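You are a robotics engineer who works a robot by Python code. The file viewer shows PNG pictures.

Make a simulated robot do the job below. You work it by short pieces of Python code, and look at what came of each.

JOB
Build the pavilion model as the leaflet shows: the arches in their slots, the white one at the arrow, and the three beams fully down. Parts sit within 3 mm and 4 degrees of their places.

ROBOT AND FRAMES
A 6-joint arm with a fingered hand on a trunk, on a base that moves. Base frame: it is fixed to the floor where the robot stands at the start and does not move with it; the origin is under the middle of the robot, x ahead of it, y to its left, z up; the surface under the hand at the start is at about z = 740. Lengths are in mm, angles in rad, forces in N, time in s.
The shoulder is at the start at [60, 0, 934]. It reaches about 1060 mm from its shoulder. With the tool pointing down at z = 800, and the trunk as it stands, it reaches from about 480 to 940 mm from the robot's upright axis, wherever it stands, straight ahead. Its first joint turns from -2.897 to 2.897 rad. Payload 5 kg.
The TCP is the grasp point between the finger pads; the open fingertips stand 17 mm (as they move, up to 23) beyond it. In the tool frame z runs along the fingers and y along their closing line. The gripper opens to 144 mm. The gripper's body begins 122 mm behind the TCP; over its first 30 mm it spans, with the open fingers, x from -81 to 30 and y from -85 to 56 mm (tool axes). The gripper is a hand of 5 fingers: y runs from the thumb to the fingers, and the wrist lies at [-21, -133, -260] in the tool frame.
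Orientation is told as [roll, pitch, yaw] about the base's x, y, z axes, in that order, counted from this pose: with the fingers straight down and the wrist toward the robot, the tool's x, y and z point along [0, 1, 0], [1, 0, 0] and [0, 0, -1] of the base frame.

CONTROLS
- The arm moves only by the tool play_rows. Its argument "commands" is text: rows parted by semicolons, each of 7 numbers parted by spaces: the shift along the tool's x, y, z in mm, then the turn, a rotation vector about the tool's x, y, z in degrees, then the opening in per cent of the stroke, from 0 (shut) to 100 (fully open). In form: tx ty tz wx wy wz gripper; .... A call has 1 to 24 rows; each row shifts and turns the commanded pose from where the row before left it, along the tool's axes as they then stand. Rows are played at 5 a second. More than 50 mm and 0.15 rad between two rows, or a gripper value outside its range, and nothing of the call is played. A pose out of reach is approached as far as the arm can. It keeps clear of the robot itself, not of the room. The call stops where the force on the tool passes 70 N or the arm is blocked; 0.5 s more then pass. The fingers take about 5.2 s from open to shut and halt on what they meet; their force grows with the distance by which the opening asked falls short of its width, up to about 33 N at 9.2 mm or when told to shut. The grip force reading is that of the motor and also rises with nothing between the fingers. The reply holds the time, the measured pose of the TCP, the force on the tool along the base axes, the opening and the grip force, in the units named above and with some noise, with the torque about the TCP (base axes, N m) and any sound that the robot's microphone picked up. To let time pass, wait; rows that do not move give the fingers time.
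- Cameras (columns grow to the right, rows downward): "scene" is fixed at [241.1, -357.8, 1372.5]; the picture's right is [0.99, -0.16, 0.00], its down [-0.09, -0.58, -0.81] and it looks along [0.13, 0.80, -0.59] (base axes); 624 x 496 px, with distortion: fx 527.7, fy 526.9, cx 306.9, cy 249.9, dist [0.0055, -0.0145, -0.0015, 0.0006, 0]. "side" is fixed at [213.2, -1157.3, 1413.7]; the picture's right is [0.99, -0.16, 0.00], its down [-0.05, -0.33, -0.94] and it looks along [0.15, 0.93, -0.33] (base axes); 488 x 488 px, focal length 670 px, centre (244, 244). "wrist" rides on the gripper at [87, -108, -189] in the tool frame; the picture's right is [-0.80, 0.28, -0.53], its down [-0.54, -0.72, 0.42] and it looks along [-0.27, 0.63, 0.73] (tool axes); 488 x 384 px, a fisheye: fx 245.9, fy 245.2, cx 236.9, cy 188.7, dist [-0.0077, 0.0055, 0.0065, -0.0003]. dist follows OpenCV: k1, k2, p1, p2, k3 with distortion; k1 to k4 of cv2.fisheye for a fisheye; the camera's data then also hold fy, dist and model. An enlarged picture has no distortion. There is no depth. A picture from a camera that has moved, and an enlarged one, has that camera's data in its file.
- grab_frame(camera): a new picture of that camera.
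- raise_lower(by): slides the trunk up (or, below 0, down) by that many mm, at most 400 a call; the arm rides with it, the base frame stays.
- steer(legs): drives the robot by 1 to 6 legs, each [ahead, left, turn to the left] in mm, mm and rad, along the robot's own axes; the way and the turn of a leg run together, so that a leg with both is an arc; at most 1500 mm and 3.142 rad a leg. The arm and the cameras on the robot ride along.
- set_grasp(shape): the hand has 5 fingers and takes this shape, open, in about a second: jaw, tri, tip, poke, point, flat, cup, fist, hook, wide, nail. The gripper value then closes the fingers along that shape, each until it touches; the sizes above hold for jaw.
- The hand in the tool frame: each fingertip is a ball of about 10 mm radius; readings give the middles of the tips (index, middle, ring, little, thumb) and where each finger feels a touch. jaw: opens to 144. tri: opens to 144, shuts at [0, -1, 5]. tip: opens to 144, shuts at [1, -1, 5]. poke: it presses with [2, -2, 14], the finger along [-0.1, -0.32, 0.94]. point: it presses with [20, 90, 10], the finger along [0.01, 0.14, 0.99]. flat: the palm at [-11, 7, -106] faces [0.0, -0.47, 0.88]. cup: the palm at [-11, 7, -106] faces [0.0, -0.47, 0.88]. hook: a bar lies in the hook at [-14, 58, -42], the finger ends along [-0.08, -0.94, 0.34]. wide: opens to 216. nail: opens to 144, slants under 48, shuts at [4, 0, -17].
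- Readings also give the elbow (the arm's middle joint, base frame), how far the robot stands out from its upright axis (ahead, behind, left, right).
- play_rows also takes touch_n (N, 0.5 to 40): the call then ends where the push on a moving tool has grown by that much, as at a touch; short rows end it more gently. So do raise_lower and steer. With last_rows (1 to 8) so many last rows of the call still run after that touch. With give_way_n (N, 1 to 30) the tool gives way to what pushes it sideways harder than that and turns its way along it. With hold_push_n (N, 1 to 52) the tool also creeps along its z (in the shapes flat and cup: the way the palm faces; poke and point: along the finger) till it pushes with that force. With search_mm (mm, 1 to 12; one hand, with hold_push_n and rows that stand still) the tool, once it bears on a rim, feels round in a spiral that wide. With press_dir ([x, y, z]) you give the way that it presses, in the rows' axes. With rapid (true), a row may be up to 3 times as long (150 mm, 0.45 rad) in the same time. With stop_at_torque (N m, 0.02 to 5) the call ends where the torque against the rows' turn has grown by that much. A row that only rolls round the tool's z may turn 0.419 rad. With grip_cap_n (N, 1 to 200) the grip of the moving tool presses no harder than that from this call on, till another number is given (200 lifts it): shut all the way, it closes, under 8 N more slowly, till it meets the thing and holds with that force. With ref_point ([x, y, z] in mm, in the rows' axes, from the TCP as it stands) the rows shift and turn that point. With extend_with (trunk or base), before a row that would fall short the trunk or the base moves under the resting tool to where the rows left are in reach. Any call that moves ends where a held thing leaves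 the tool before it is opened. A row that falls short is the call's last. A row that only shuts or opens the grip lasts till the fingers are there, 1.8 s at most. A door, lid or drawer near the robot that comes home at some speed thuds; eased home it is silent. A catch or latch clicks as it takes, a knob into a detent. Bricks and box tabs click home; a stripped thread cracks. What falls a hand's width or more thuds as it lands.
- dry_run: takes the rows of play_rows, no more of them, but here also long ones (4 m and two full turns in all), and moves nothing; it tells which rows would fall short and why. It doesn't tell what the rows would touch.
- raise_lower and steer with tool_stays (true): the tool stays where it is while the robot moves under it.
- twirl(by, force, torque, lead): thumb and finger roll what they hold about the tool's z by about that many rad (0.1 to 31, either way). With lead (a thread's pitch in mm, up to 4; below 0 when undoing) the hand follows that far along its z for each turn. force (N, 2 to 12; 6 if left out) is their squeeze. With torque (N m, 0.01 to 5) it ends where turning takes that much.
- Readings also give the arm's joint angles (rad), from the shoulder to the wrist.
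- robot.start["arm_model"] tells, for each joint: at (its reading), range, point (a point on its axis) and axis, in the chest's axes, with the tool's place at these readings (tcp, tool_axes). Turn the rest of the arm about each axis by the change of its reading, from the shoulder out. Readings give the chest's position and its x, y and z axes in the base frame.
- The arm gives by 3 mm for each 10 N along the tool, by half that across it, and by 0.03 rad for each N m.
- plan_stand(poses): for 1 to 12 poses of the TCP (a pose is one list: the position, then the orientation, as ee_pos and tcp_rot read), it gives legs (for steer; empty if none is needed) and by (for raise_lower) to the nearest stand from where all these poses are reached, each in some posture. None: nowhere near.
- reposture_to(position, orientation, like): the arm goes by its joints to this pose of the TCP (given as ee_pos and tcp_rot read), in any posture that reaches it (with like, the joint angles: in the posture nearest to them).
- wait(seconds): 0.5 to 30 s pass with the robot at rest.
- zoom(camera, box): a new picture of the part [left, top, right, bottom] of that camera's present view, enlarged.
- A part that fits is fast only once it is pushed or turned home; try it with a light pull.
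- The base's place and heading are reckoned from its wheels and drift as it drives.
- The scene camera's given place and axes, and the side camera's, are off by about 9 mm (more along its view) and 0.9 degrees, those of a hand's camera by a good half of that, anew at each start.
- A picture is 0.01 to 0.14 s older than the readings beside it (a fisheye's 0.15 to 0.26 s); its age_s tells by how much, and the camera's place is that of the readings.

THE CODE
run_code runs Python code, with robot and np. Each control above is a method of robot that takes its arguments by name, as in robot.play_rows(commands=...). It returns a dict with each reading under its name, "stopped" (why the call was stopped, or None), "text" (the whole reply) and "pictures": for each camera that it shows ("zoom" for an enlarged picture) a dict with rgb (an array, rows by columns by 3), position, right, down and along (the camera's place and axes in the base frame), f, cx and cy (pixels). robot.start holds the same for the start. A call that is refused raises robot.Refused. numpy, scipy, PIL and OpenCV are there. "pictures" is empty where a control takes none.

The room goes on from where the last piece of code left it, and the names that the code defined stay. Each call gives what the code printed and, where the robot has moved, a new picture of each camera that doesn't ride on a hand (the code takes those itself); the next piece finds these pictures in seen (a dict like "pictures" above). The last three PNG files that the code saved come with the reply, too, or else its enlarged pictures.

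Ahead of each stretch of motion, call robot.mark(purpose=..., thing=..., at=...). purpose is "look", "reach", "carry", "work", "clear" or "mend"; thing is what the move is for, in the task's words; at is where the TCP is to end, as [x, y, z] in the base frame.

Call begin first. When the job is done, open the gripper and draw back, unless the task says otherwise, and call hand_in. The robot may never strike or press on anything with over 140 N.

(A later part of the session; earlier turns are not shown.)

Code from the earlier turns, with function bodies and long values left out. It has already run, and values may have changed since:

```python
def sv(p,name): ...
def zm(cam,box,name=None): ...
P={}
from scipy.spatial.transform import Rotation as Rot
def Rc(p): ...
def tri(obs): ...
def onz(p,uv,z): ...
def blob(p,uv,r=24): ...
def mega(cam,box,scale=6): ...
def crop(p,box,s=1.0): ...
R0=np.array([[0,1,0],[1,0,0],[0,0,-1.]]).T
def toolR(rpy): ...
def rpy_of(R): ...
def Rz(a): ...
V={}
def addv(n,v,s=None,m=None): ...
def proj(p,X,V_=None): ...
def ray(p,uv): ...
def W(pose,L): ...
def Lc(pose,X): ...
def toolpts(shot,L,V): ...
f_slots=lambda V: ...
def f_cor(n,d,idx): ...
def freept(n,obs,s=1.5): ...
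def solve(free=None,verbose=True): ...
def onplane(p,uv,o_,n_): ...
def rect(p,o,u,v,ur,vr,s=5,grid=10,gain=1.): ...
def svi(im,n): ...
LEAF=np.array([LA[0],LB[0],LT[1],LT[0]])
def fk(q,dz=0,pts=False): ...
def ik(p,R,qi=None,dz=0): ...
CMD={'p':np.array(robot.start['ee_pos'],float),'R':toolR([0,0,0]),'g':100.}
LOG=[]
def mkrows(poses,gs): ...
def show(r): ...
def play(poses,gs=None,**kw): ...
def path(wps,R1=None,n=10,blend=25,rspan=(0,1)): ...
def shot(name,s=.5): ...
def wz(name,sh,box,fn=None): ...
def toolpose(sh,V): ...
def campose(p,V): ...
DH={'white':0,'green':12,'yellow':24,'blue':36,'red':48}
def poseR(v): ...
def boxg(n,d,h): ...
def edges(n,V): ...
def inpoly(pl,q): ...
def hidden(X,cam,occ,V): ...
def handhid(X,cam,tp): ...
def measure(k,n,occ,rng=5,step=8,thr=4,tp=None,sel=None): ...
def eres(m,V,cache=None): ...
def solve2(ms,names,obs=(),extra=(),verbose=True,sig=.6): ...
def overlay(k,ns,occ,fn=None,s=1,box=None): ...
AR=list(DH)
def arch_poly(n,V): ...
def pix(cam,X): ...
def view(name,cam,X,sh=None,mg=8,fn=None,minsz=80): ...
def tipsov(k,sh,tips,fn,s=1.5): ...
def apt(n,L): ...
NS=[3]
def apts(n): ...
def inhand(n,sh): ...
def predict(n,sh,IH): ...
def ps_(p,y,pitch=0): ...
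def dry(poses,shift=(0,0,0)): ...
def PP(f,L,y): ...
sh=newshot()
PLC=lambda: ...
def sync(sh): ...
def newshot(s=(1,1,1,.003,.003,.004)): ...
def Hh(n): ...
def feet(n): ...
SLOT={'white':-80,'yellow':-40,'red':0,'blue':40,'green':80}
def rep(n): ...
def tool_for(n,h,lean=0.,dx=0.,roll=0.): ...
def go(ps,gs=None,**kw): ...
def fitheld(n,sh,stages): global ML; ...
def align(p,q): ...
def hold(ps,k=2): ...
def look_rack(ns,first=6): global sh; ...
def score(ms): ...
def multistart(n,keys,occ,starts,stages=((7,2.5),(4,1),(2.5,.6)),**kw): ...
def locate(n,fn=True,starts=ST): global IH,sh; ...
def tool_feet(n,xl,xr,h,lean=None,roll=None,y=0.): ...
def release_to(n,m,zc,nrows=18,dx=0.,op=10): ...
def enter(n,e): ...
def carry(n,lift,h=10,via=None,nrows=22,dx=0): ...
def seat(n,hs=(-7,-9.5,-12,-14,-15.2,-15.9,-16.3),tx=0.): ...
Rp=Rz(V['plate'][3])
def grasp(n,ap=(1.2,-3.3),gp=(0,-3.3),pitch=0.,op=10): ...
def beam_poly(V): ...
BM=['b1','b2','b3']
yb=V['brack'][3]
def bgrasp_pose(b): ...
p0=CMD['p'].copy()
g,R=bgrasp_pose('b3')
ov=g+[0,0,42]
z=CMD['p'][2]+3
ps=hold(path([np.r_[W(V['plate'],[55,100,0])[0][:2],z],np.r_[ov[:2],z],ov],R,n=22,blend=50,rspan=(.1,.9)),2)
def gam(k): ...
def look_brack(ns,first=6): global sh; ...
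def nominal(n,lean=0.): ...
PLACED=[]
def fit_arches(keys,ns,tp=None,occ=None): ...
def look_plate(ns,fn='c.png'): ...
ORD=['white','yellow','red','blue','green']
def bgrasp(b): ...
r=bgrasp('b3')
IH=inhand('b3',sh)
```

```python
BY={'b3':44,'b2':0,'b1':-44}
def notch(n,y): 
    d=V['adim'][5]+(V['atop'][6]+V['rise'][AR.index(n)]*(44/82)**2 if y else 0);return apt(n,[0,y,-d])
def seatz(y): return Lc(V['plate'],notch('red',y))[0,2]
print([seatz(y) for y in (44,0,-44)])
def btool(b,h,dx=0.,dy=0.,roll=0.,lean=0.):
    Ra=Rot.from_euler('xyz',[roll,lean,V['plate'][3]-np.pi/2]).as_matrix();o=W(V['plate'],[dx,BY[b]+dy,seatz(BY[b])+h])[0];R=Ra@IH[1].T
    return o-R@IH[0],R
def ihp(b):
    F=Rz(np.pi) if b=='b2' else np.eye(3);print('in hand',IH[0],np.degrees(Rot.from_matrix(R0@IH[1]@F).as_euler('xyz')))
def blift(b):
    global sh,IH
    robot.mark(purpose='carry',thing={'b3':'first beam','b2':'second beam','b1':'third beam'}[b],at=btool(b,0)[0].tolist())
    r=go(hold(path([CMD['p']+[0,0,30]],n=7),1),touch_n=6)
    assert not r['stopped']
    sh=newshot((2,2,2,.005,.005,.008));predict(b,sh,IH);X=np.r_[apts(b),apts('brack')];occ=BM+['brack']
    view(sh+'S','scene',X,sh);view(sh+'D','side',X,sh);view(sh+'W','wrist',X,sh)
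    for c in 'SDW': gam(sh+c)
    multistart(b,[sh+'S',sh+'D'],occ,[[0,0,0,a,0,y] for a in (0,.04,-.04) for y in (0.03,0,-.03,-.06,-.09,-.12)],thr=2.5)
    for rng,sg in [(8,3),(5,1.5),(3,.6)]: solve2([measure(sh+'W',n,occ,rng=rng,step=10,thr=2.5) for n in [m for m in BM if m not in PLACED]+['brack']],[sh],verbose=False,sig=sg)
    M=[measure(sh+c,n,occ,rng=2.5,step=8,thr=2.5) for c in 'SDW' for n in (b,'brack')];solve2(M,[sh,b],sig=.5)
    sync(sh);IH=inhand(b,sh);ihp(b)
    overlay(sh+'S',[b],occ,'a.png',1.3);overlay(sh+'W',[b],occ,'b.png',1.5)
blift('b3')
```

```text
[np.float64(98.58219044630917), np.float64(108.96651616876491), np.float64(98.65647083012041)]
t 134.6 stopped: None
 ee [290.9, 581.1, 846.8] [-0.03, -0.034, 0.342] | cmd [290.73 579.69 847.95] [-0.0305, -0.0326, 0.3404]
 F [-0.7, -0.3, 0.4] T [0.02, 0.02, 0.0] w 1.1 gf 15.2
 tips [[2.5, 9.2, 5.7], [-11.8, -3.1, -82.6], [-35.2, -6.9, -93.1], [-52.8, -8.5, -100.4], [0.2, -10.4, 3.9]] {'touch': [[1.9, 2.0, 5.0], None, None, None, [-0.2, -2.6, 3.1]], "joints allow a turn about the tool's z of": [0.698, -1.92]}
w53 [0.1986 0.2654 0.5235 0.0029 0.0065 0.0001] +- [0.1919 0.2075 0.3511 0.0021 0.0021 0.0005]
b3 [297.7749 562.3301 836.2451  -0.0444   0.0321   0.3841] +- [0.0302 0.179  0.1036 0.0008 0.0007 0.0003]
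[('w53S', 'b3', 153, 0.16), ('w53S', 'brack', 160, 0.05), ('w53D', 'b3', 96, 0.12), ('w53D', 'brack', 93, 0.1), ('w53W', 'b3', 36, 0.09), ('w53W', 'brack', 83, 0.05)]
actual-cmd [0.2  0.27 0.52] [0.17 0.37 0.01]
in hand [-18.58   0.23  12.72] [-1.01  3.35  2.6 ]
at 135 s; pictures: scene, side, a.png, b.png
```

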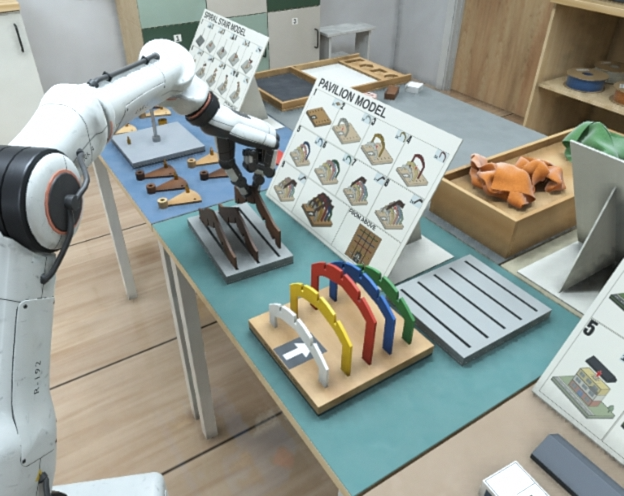

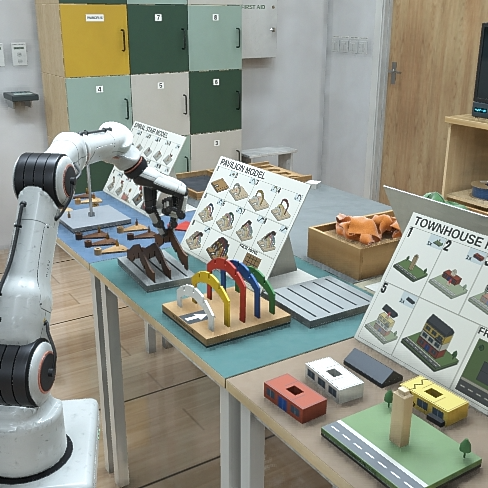

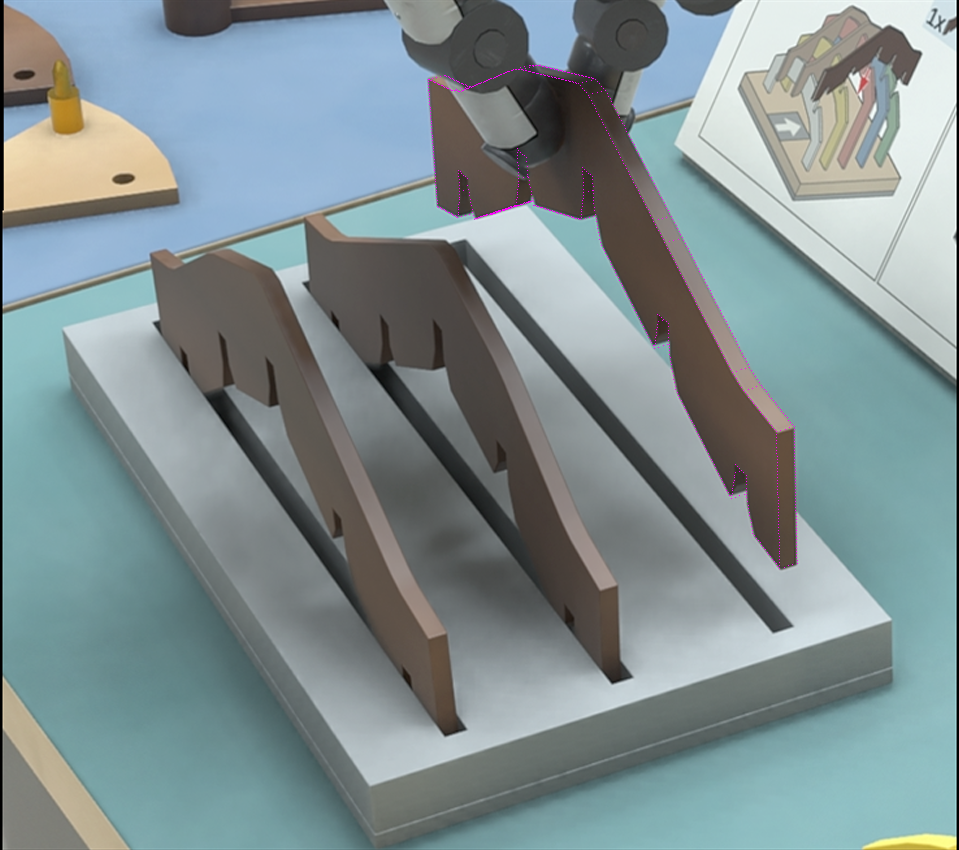

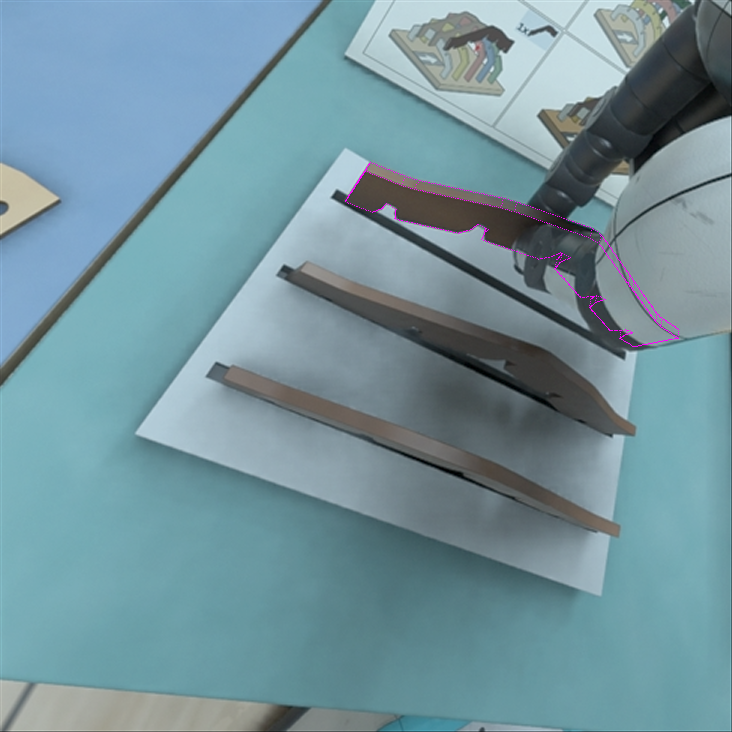

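```python
def surf(n,step=3):
    A,B=edges(n,V);return np.concatenate([np.linspace(a,b,max(2,int(np.linalg.norm(b-a)/step))) for a,b in zip(A,B)])
from scipy.spatial import cKDTree
def clearance(b,ps):
    u=np.linspace(0,1,60)[:,None,None];v=np.linspace(0,1,40)[None,:,None]
    leaf=((LEAF[0]*(1-u)+LEAF[1]*u)*(1-v)+(LEAF[3]*(1-u)+LEAF[2]*u)*v).reshape(-1,3)
    T_=cKDTree(np.concatenate([surf(n) for n in AR+[m for m in BM if m!=b]]+[leaf]));L=(surf(b)-V[b][:3])@poseR(V[b])
    return np.array([T_.query(p+(IH[0]+L@IH[1].T)@R.T)[0].min() for p,R in ps]).round(0)
b='b3';p,R=btool(b,40,dx=.3)
z=V['plate'][2]+190
ps=path([np.r_[CMD['p'][:2],z],np.r_[p[:2],z],p],R,n=22,blend=55,rspan=(.22,.85))
print(clearance(b,ps),dry(ps))
assert clearance(b,ps).min()>10
r=go(hold(ps,2))
```

```text
[34. 35. 39. 50. 64. 81. 85. 83. 86. 82. 76. 70. 67. 64. 61. 57. 52. 44. 30. 18. 10.  8.] every row is in reach
Traceback (most recent call last):
  File "code69", line 14, in <module>
    assert clearance(b,ps).min()>10
           ^^^^^^^^^^^^^^^^^^^^^^^^
AssertionError
at 135 s; pictures: scene, side
```

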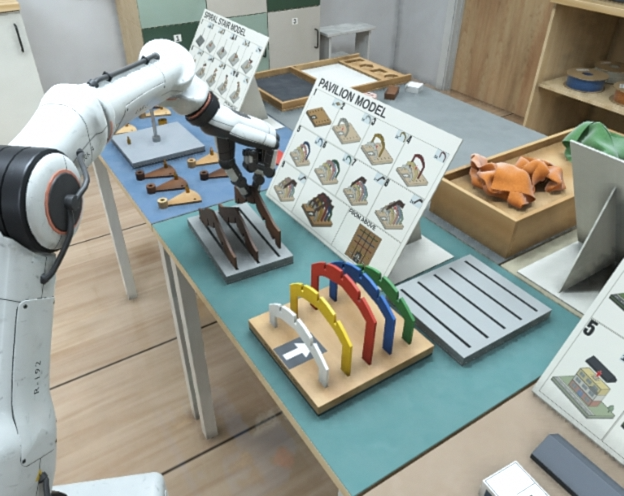

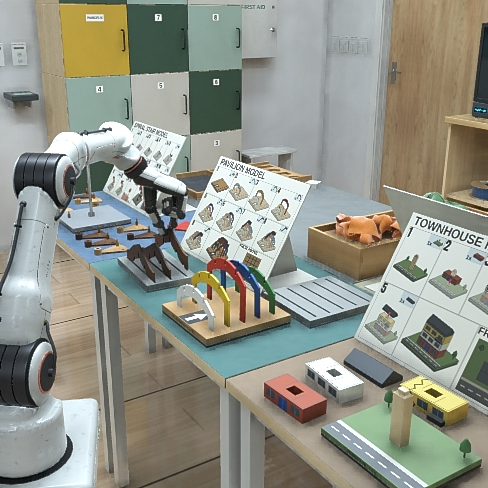

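```python
NY=np.array([-80,-40,0,40,80.]);NZ=np.array([-48,-24,0,-12,-36.])
def brep(b):
    e=np.array([Lc(V['plate'],apt(b,[0,y,z]))[0]-Lc(V['plate'],notch(n,BY[b]))[0] for y,z,n in zip(NY,NZ,ORD)])
    print(b,'origin',Lc(V['plate'],V[b][:3])[0]-[0,BY[b],seatz(BY[b])],'rpy',np.degrees([V[b][3],V[b][4],(V[b][5]-V['plate'][3]+np.pi/2+np.pi)%(2*np.pi)-np.pi]));print(' along',e[:,0],'across',e[:,1],'up',e[:,2]);return e
BST=[[0,0,0,a,0,y] for a in (0,.03,-.03) for y in (0,.03,-.03)]
def blocate(b,starts=BST,arches=False):
    global sh,IH
    sh=newshot((2,2,2,.005,.005,.008));predict(b,sh,IH);X=np.concatenate([apts(n) for n in AR+[b]]);occ=AR+BM+['plate']
    view(sh+'S','scene',X,sh);view(sh+'D','side',X,sh);view(sh+'W','wrist',X,sh)
    for c in 'SDW': gam(sh+c)
    multistart(b,[sh+'S',sh+'D'],occ,starts,thr=2.5)
    if arches: fit_arches([sh+'S',sh+'D'],ORD)
    best=(-1,None)
    for d in ([0,0,0],[2.5,0,0],[-2.5,0,0],[0,2.5,0],[0,-2.5,0]):
        V[sh]=np.r_[d,0,0,0.]
        for rng,sg in [(7,2.5),(4,1),(3,.6)]:
            M=[measure(sh+'W',n,occ,rng=rng,step=12) for n in AR+['plate']];solve2(M,[sh],verbose=False,sig=sg)
        if score(M)>best[0]: best=(score(M),V[sh].copy())
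    V[sh]=best[1]
    for rng,sg in [(4,1),(2.5,.5)]:
        M=[measure(sh+c,b,occ,rng=rng,step=8,thr=2.5) for c in 'SDW']+[measure(sh+'W',n,occ,rng=rng,step=12) for n in AR+['plate']];solve2(M,[sh,b],sig=sg,verbose=rng<3)
    sync(sh);IH=inhand(b,sh);ihp(b);e=brep(b)
    overlay(sh+'S',[b],occ,'a.png',1.1);overlay(sh+'W',[b],occ,'b.png',1.6);return e
p,R=btool(b,43,dx=.3)
z=V['plate'][2]+185
ps=path([np.r_[CMD['p'][:2],z-30],np.r_[p[:2],z],p],R,n=21,blend=55,rspan=(.18,.85))
print(clearance(b,ps),dry(ps))
assert clearance(b,ps).min()>9
r=go(hold(ps,3))
e=blocate(b)
```

```text
[34. 35. 39. 49. 61. 63. 63. 69. 76. 64. 56. 54. 54. 52. 50. 47. 40. 32. 20. 13. 10.] every row is in reach
t 139.5 stopped: None
 ee [398.9, 283.0, 920.5] [0.023, -0.066, -1.208] | cmd [400.42 281.91 918.95] [0.0203, -0.0576, -1.2103]
 F [-0.1, -0.8, 0.5] T [-0.01, -0.02, 0.02] w 1.2 gf 14.9
 tips [[2.5, 9.2, 5.7], [-12.1, -3.0, -83.6], [-36.3, -6.1, -92.7], [-52.8, -8.5, -100.4], [0.2, -10.4, 3.9]] {'mean force': [0.22, 0.22, -0.8], 'touch': [[2.1, 1.6, 4.3], None, None, None, [1.4, -2.2, 4.0]], "joints allow a turn about the tool's z of": [0.175, -3.84]}
w54 [-0.8118 -2.3004  1.0169 -0.0032 -0.0069  0.0004] +- [0.0593 0.0969 0.1076 0.0006 0.0005 0.0004]
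b3 [382.2405 272.7057 908.0277   0.0102   0.0075  -1.1639] +- [0.0258 0.0642 0.0434 0.0004 0.0006 0.0004]
[('w54S', 'b3', 258, 0.26), ('w54D', 'b3', 184, 0.29), ('w54W', 'b3', 71, 0.23), ('w54W', 'white', 12, 0.08), ('w54W', 'green', 41, 0.11), ('w54W', 'yellow', 22, 0.15), ('w54W', 'blue', 56, 0.12), ('w54W', 'red', 40, 0.24), ('w54W', 'plate', 64, 0.07)]
actual-cmd [-0.81 -2.3   1.02] [-0.18 -0.4   0.02]
in hand [-18.99  -0.42  11.46] [-0.72  4.1   2.56]
b3 origin [-1.7  -1.12 45.13] rpy [ 0.58  0.43 -0.  ]
 along [-1.13 -1.48 -4.08  0.27 -1.25] across [-0.32 -0.78 -1.41 -0.59 -0.53] up [44.3  44.84 45.13 45.5  45.86]
at 140 s; pictures: scene, side, a.png, b.png
```

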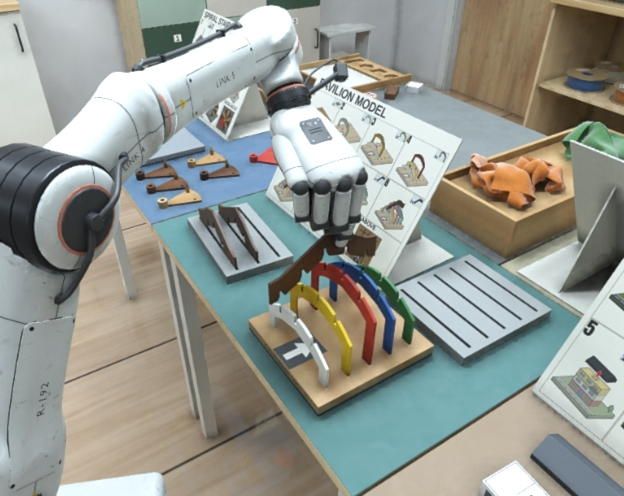

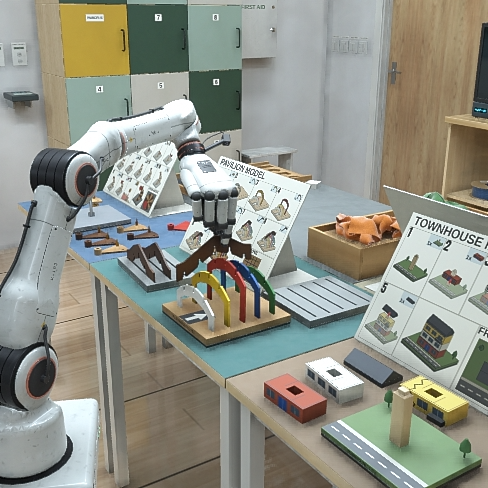

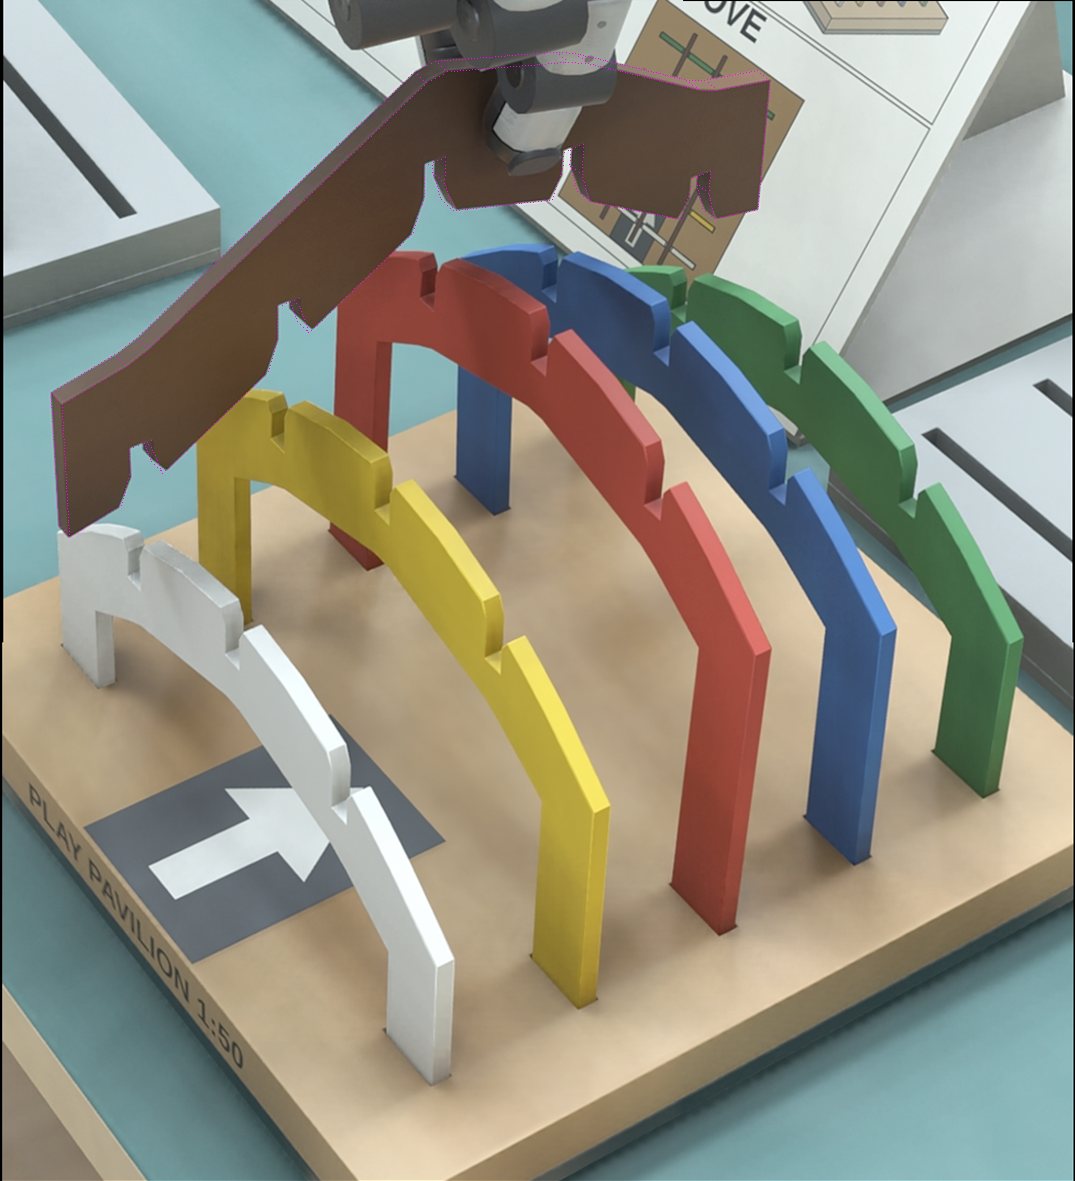

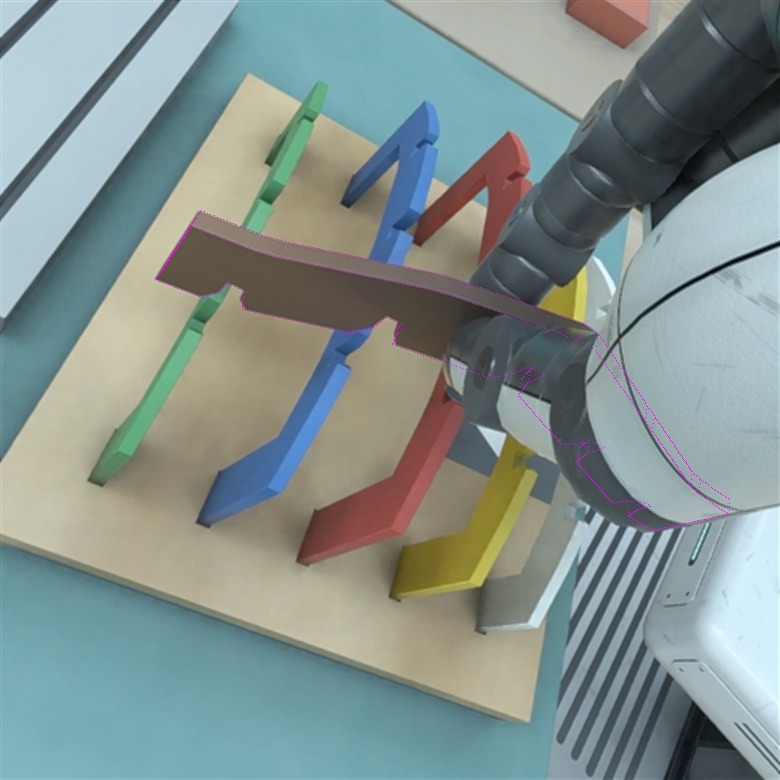

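```python
p,R=btool(b,21,dx=.3,dy=-.15)
r=go(hold(path([p+[0,0,15],p],R,n=7,blend=6,rspan=(0,.5)),2),touch_n=3)
e=blocate(b,arches=True)
```

```text
t 141.5 stopped: None
 ee [400.8, 283.7, 896.0] [0.019, -0.074, -1.208] | cmd [401.14 281.43 895.65] [0.0157, -0.071, -1.2094]
 F [-0.3, -0.3, -0.6] T [0.02, 0.01, -0.02] w 1.3 gf 15.4
 tips [[2.5, 9.2, 5.7], [-12.1, -3.0, -83.6], [-36.3, -6.1, -92.7], [-52.8, -8.5, -100.4], [0.8, -11.2, 4.0]] {'mean force': [-0.27, 0.2, 0.15], 'touch': [[2.2, 1.9, 4.9], None, None, None, [1.4, -2.8, 3.6]], "joints allow a turn about the tool's z of": [0.175, -3.84]}
w55 [ 0.2765  0.2804  0.0704  0.0023 -0.004  -0.0003] +- [0.0485 0.0929 0.1023 0.0007 0.0005 0.0004]
b3 [384.0325 275.1063 883.86     0.0052  -0.001   -1.1738] +- [0.0277 0.0634 0.0456 0.0005 0.0007 0.0005]
[('w55S', 'b3', 221, 0.29), ('w55D', 'b3', 154, 0.29), ('w55W', 'b3', 71, 0.37), ('w55W', 'white', 7, 0.13), ('w55W', 'green', 49, 0.15), ('w55W', 'yellow', 24, 0.24), ('w55W', 'blue', 66, 0.18), ('w55W', 'red', 32, 0.26), ('w55W', 'plate', 66, 0.14)]
actual-cmd [0.28 0.28 0.07] [ 0.13 -0.23 -0.02]
in hand [-18.83  -0.79  11.45] [-0.72  4.    2.  ]
b3 origin [ 0.9   0.37 20.89] rpy [ 0.3  -0.06 -0.57]
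 along [ 1.18  0.97 -1.44  2.8   1.28] across [ 1.47  0.79  0.05  0.39 -0.08] up [20.67 20.88 20.89 21.08 21.23]
at 142 s; pictures: scene, side, a.png, b.png
```

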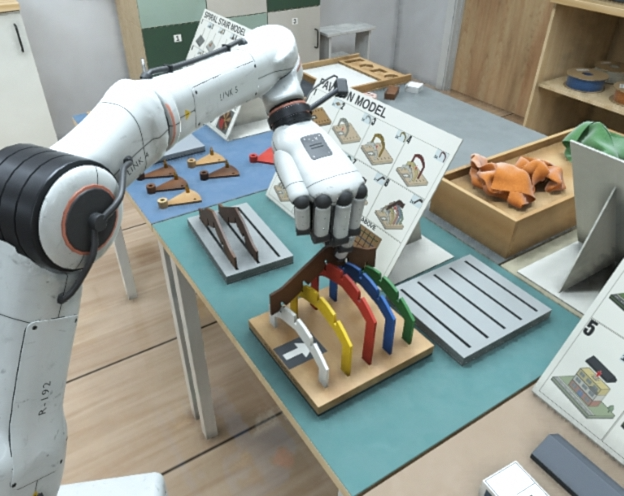

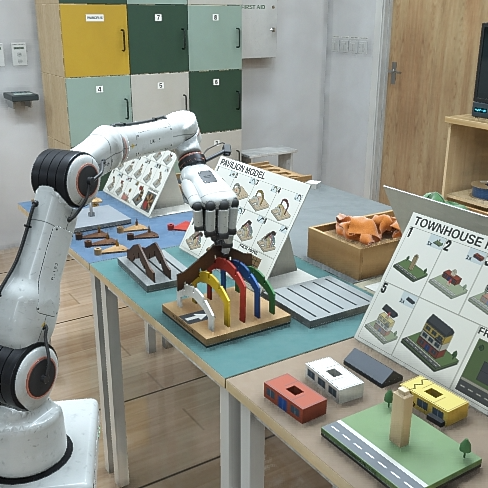

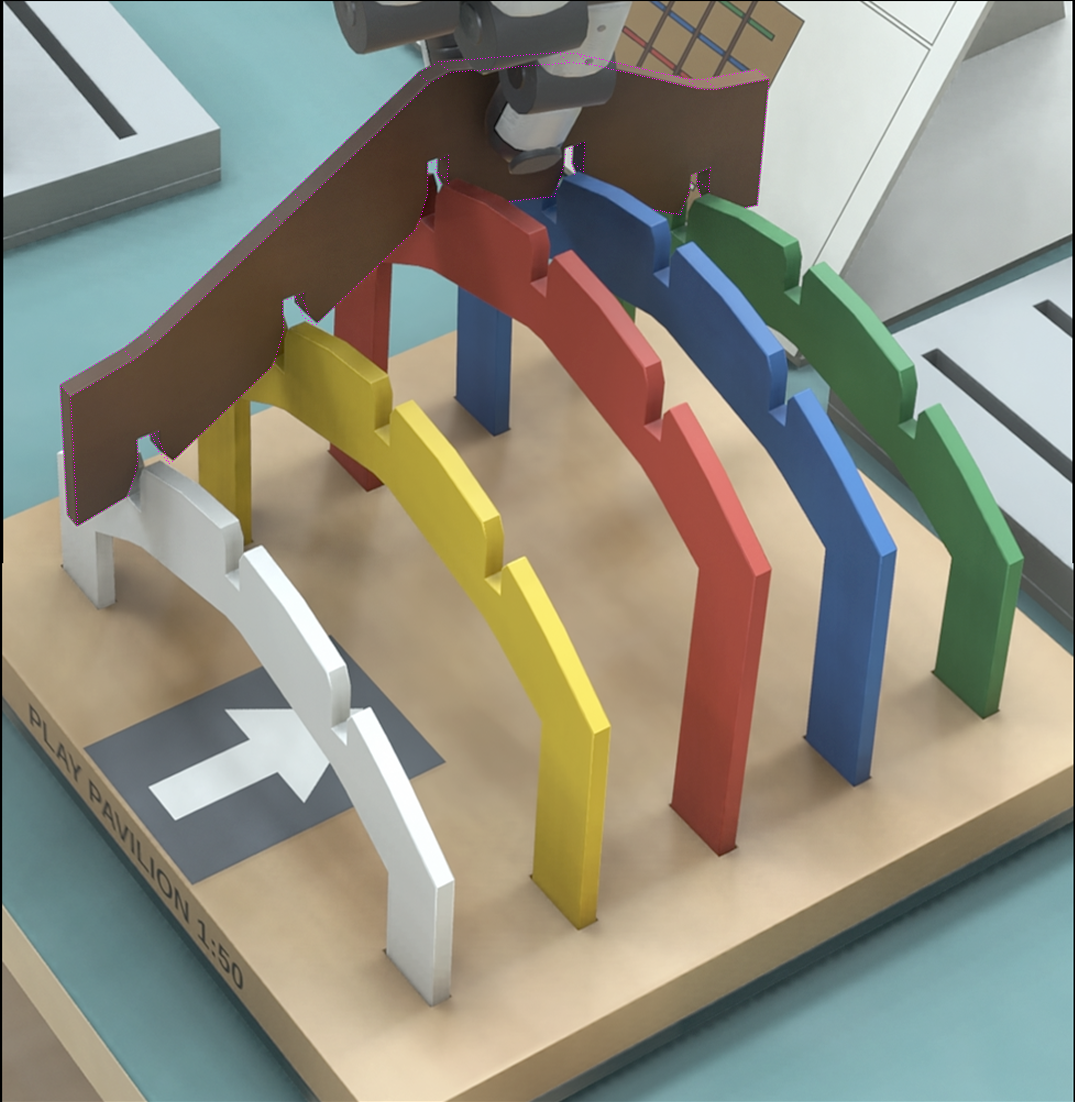

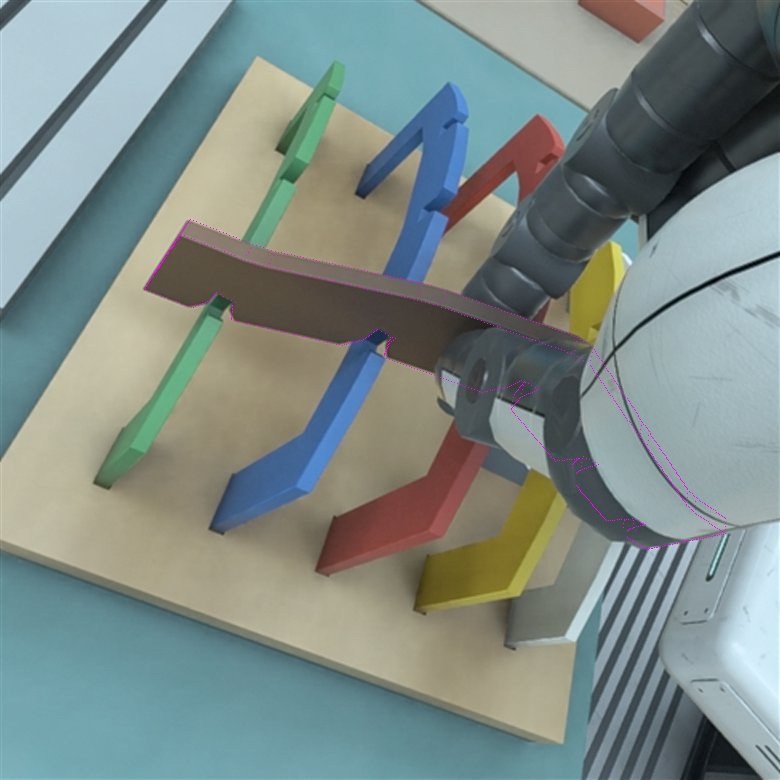

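```python
def bpush(b,e,hs=(19.5,17.5,15,12.5,10,7.5,5,2.8,1.2,0.2,-.5),along=None,tn=4):
    ax=(e[:,0].max()+e[:,0].min())/2 if along is None else along;k,c=np.polyfit(NY,e[:,1],1);h0=e[:,2].mean()
    o=apt(b,[0,0,-24]);ps=[]
    for i,h in enumerate(hs):
        u=min(1,(i+1)/2);D=Rz(-k*u*.8);ps.append((o+D@(CMD['p']-o)+Rp@[-ax*u,-c*u,h-h0],D@CMD['R']))
    off=CMD['p']-np.array(LOG[-1][2]['ee_pos'])
    r=go(hold(ps,2),touch_n=tn)
    if r['stopped']: CMD['p']=np.array(r['ee_pos'])+off
    return r
r=bpush(b,e);e=blocate(b,arches=True)
```

```text
t 144.3 stopped: None
 ee [399.4, 283.0, 874.9] [0.019, -0.074, -1.208] | cmd [400.95 281.08 874.27] [0.0203, -0.0702, -1.203]
 F [0.4, 0.0, 1.8] T [0.04, 0.01, 0.03] w 1.3 gf 15.0
 tips [[2.5, 9.2, 5.7], [-12.1, -3.0, -83.6], [-36.3, -6.1, -92.7], [-52.8, -8.5, -100.4], [0.8, -11.2, 4.0]] {'mean force': [0.08, 0.0, 1.44], 'touch': [[2.1, 1.7, 5.5], None, None, None, [1.7, -3.0, 3.3]], "joints allow a turn about the tool's z of": [0.349, -3.84]}
w56 [-0.8824  0.0439  0.4021  0.0007 -0.0013 -0.0062] +- [0.0371 0.0787 0.1044 0.0008 0.0005 0.0004]
b3 [382.8845 274.3557 862.9967   0.0043  -0.0016  -1.1683] +- [0.0296 0.0622 0.048  0.0006 0.0009 0.0005]
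[('w56S', 'b3', 168, 0.23), ('w56D', 'b3', 130, 0.28), ('w56W', 'b3', 74, 0.2), ('w56W', 'white', 6, 0.13), ('w56W', 'green', 52, 0.19), ('w56W', 'yellow', 14, 0.24), ('w56W', 'blue', 74, 0.17), ('w56W', 'red', 32, 0.3), ('w56W', 'plate', 65, 0.11)]
actual-cmd [-0.88  0.04  0.4 ] [ 0.04 -0.07 -0.35]
in hand [-18.71  -0.56  11.26] [-0.84  3.97  2.27]
b3 origin [-0.46  0.14  0.04] rpy [ 0.25 -0.09 -0.26]
 along [-0.12 -0.44 -0.41 -0.3  -0.21] across [0.74 0.19 0.07 0.17 0.2 ] up [-0.14  0.15  0.04  0.    0.14]
at 144 s; pictures: scene, side, a.png, b.png
```

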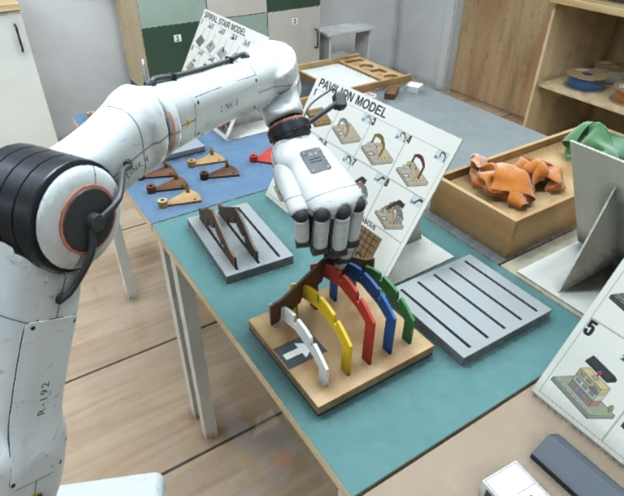

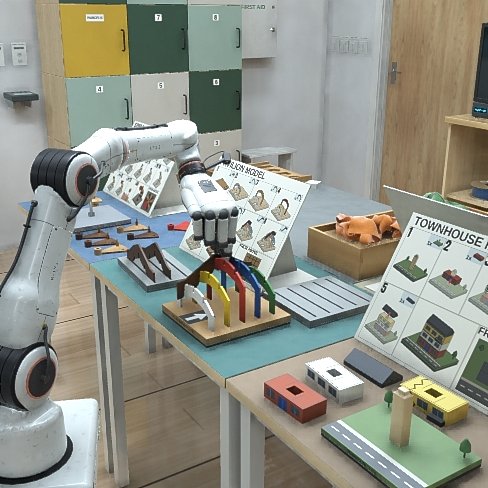

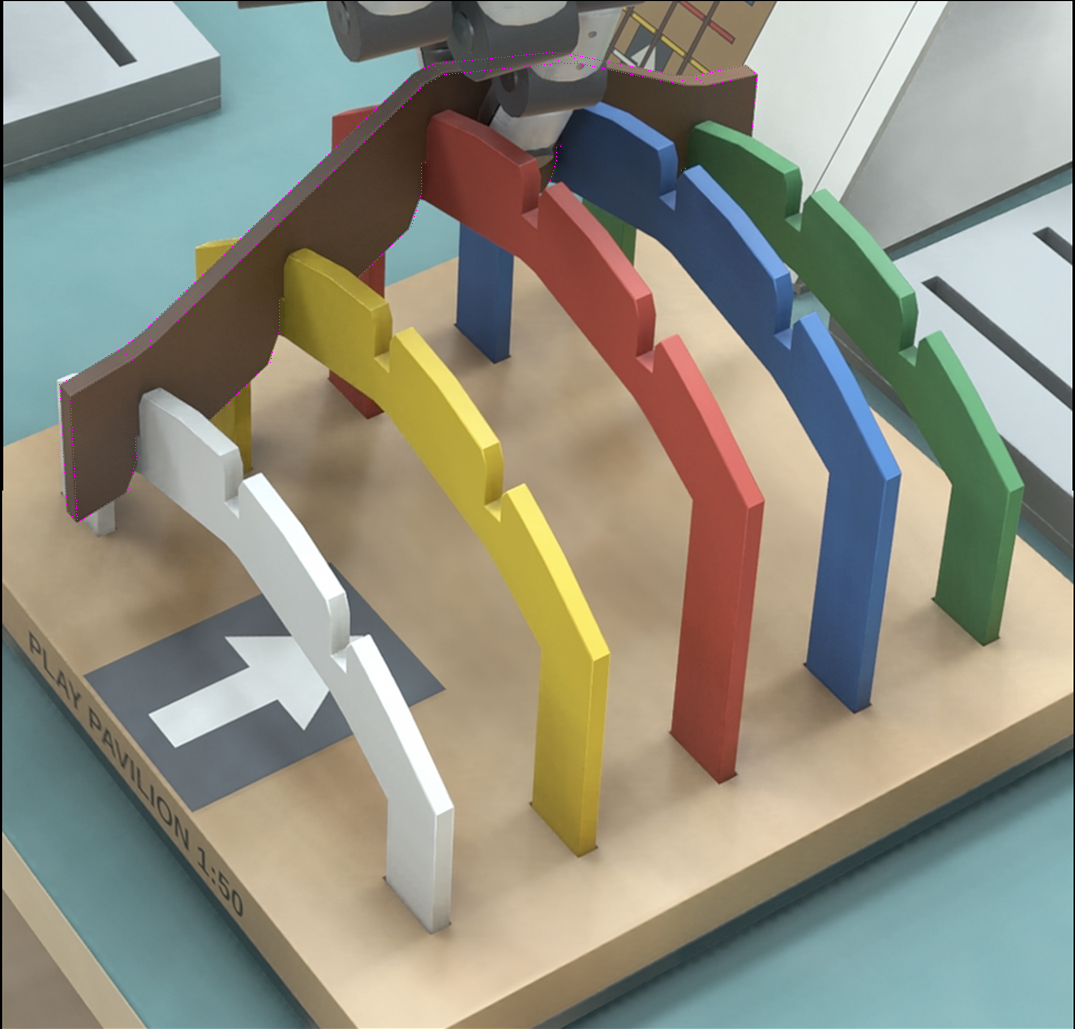

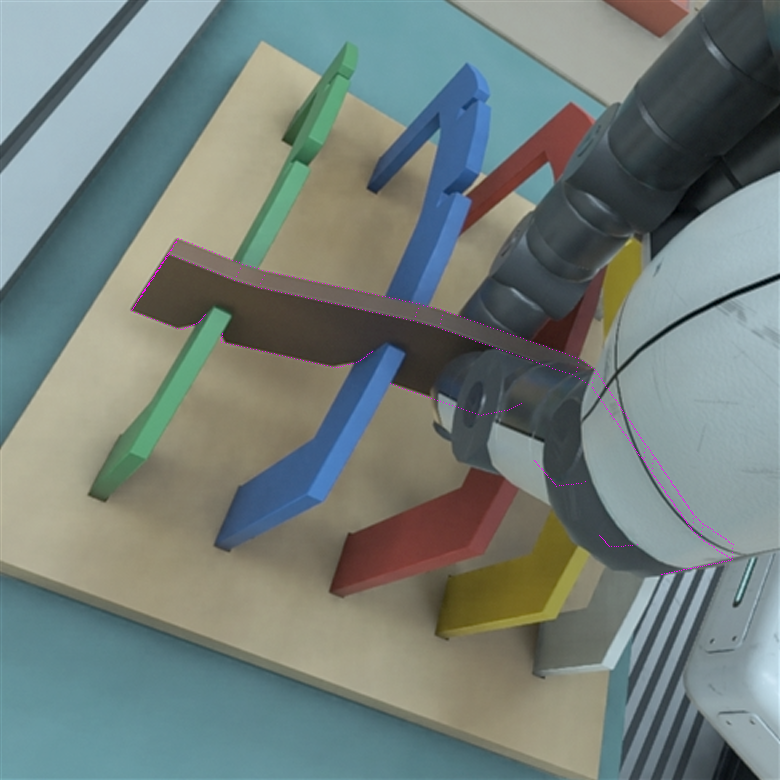

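```python
BN={'b3':'first beam','b2':'second beam','b1':'third beam'}
def bgrasp_pose(b):
    return apt(b,[0,21 if b=='b2' else 18.5,13.3]),toolR([.03 if b=='b2' else -.03,-.03,yb])
def brelease_to(b,m,nrows=20,rspan=(.15,.9)):
    robot.mark(purpose='clear',thing=BN[b],at=(CMD['p']+[0,0,45]).tolist())
    r=go([(CMD['p'],CMD['R'])],11);PLACED.append(b)
    g,R=bgrasp_pose(m);ov=g+[0,0,42];z=V['plate'][2]+185
    robot.mark(purpose='reach',thing=BN[m],at=g.tolist())
    ps=path([np.r_[CMD['p'][:2],z],np.r_[ov[:2],ov[2]+45],ov],R,n=nrows,blend=35,rspan=rspan)
    return go(hold(ps,2),11)
r=brelease_to('b3','b2')
look_brack(['b1','b2'])
```

```text
t 145.8 stopped: None
 ee [400.2, 284.1, 872.3] [0.019, -0.074, -1.208] | cmd [400.07 281.12 874.67] [0.0217, -0.07, -1.2093]
 F [0.2, 0.5, 0.1] T [-0.02, -0.01, -0.01] w 16.5 gf 0.0
 tips [[1.3, 19.0, 6.0], [-12.7, -4.7, -70.5], [-36.2, -8.6, -80.9], [-51.8, -11.0, -90.0], [0.4, -18.7, 3.8]] {'mean force': [-0.01, -0.07, 0.73], "joints allow a turn about the tool's z of": [0.349, -3.84]}
t 150.4 stopped: None
 ee [260.2, 524.8, 859.6] [0.028, -0.027, 0.337] | cmd [263.2  522.11 860.08] [0.03, -0.03, 0.3352]
 F [-0.5, 0.7, 0.2] T [-0.02, -0.04, 0.0] w 16.4 gf 0.1
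 tips [[1.3, 19.0, 6.0], [-11.7, -6.0, -67.0], [-35.4, -10.7, -78.0], [-52.6, -11.8, -87.6], [0.4, -18.7, 3.8]] {'mean force': [0.06, -0.18, 0.25], "joints allow a turn about the tool's z of": [1.222, -2.443]}
[('w57S', 'b1', 133, 0.21), ('w57S', 'b2', 117, 0.23), ('w57S', 'brack', 166, 0.06), ('w57D', 'b1', 85, 0.2), ('w57D', 'b2', 80, 0.17), ('w57D', 'brack', 92, 0.05), ('w57W', 'b1', 63, 0.2), ('w57W', 'b2', 43, 0.1), ('w57W', 'brack', 93, 0.04)]
b1 [[-43.84   2.15  45.92]] [-3.41  0.1   0.02]
b2 [[ 0.23 -1.96 45.78]] [ -3.53  -0.02 180.07]
actual-cmd [-2.03  1.69 -1.55] [-0.21  0.21  0.08]
tcp in rack [[ -1.18 -21.55  98.33]]
at 150 s; pictures: scene, side, a.png, b.png
```

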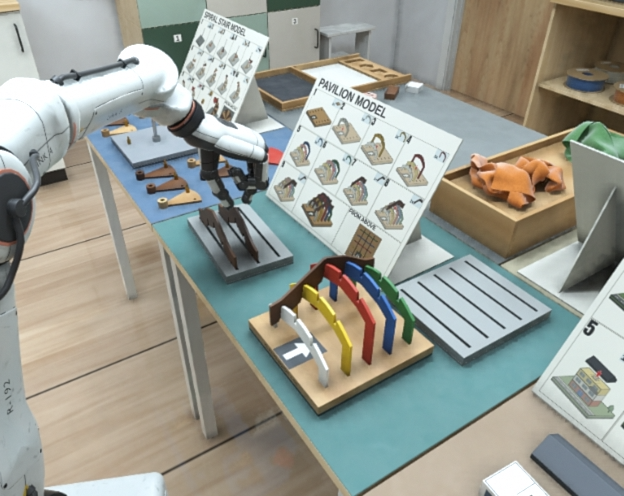

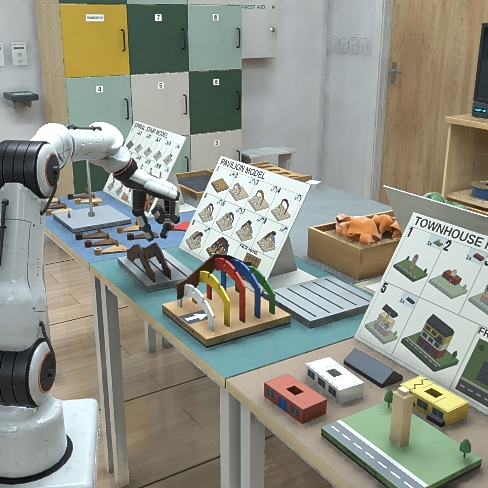

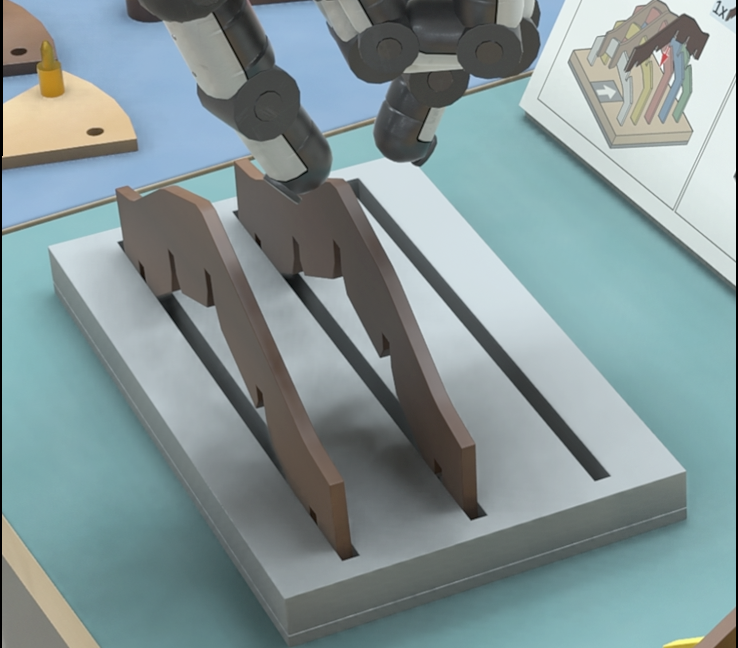

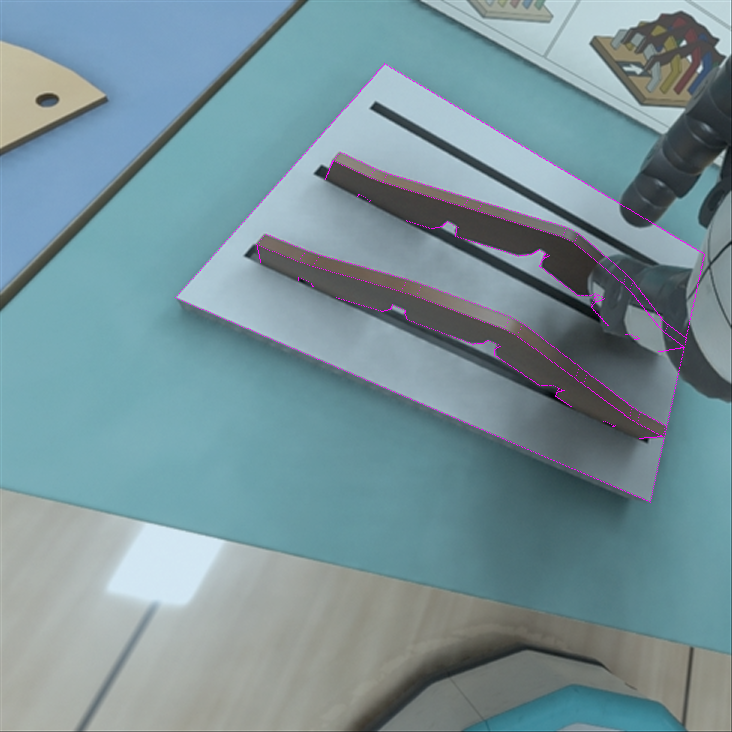

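```python
b='b2';r=bgrasp(b);assert r['gripper_force']>10
look_brack(['b1','b2']);IH=inhand(b,sh);ihp(b)
blift(b)
```

```text
t 152.9 stopped: None
 ee [264.9, 521.5, 818.0] [0.028, -0.027, 0.337] | cmd [263.81 522.39 817.96] [0.03, -0.03, 0.3352]
 F [0.8, -0.6, -0.2] T [-0.01, 0.0, -0.01] w 16.4 gf 0.0
 tips [[1.3, 19.0, 6.0], [-11.7, -6.0, -67.0], [-35.4, -10.7, -78.0], [-52.6, -11.8, -87.6], [0.4, -18.7, 3.8]] {"joints allow a turn about the tool's z of": [1.222, -2.618]}
t 154.6 stopped: None
 ee [265.0, 521.4, 818.0] [0.028, -0.027, 0.337] | cmd [263.81 522.39 817.96] [0.03, -0.03, 0.3352]
 F [-0.1, -0.4, 0.1] T [0.02, -0.02, -0.02] w 3.0 gf 14.9
 tips [[3.0, 9.1, 6.5], [-11.6, -6.1, -77.6], [-35.2, -9.0, -88.2], [-51.3, -9.5, -96.1], [1.3, -11.7, 2.8]] {'mean force': [-0.13, -0.2, 0.04], 'touch': [[3.1, 3.1, 4.4], None, None, None, [0.6, -3.3, 4.9]], "joints allow a turn about the tool's z of": [1.222, -2.618]}
[('w58S', 'b1', 132, 0.23), ('w58S', 'b2', 92, 0.29), ('w58S', 'brack', 153, 0.06), ('w58D', 'b1', 85, 0.24), ('w58D', 'b2', 67, 0.19), ('w58D', 'brack', 87, 0.09), ('w58W', 'b1', 67, 0.18), ('w58W', 'b2', 46, 0.09), ('w58W', 'brack', 89, 0.04)]
b1 [[-43.85   2.17  45.88]] [-3.38  0.05  0.01]
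b2 [[ 1.02 -1.52 46.5 ]] [ -3.14  -0.86 180.22]
actual-cmd [ 1.43 -1.53  0.59] [-0.13  0.19  0.  ]
tcp in rack [[  1.71 -25.66  58.36]]
in hand [23.79 -1.   12.52] [1.49 2.36 0.15]
t 156.9 stopped: None
 ee [264.0, 520.8, 848.3] [0.028, -0.027, 0.337] | cmd [265.25 520.87 848.55] [0.0289, -0.0261, 0.3353]
 F [-0.2, 0.0, -0.5] T [-0.01, -0.01, -0.03] w 3.0 gf 15.4
 tips [[3.0, 9.1, 6.5], [-12.2, -2.9, -82.9], [-35.9, -7.0, -93.0], [-53.3, -6.2, -100.2], [0.9, -11.1, 3.4]] {'touch': [[1.8, 1.9, 5.2], None, None, None, [0.9, -2.8, 4.1]], "joints allow a turn about the tool's z of": [1.222, -2.618]}
w59 [ 0.0405 -0.114   0.0576 -0.0008  0.0006  0.0008] +- [0.1543 0.2354 0.1619 0.0019 0.0015 0.0007]
b2 [254.3972 542.369  836.734   -0.0576  -0.0653  -2.7058] +- [0.0329 0.1786 0.1049 0.0007 0.0008 0.0003]
[('w59S', 'b2', 129, 0.21), ('w59S', 'brack', 157, 0.06), ('w59D', 'b2', 90, 0.22), ('w59D', 'brack', 96, 0.08), ('w59W', 'b2', 55, 0.12), ('w59W', 'brack', 91, 0.03)]
actual-cmd [ 0.04 -0.11  0.06] [-0.05  0.03  0.05]
in hand [23.65 -3.45 12.47] [1.83 5.34 5.57]
at 157 s; pictures: scene, side, a.png, b.png
```

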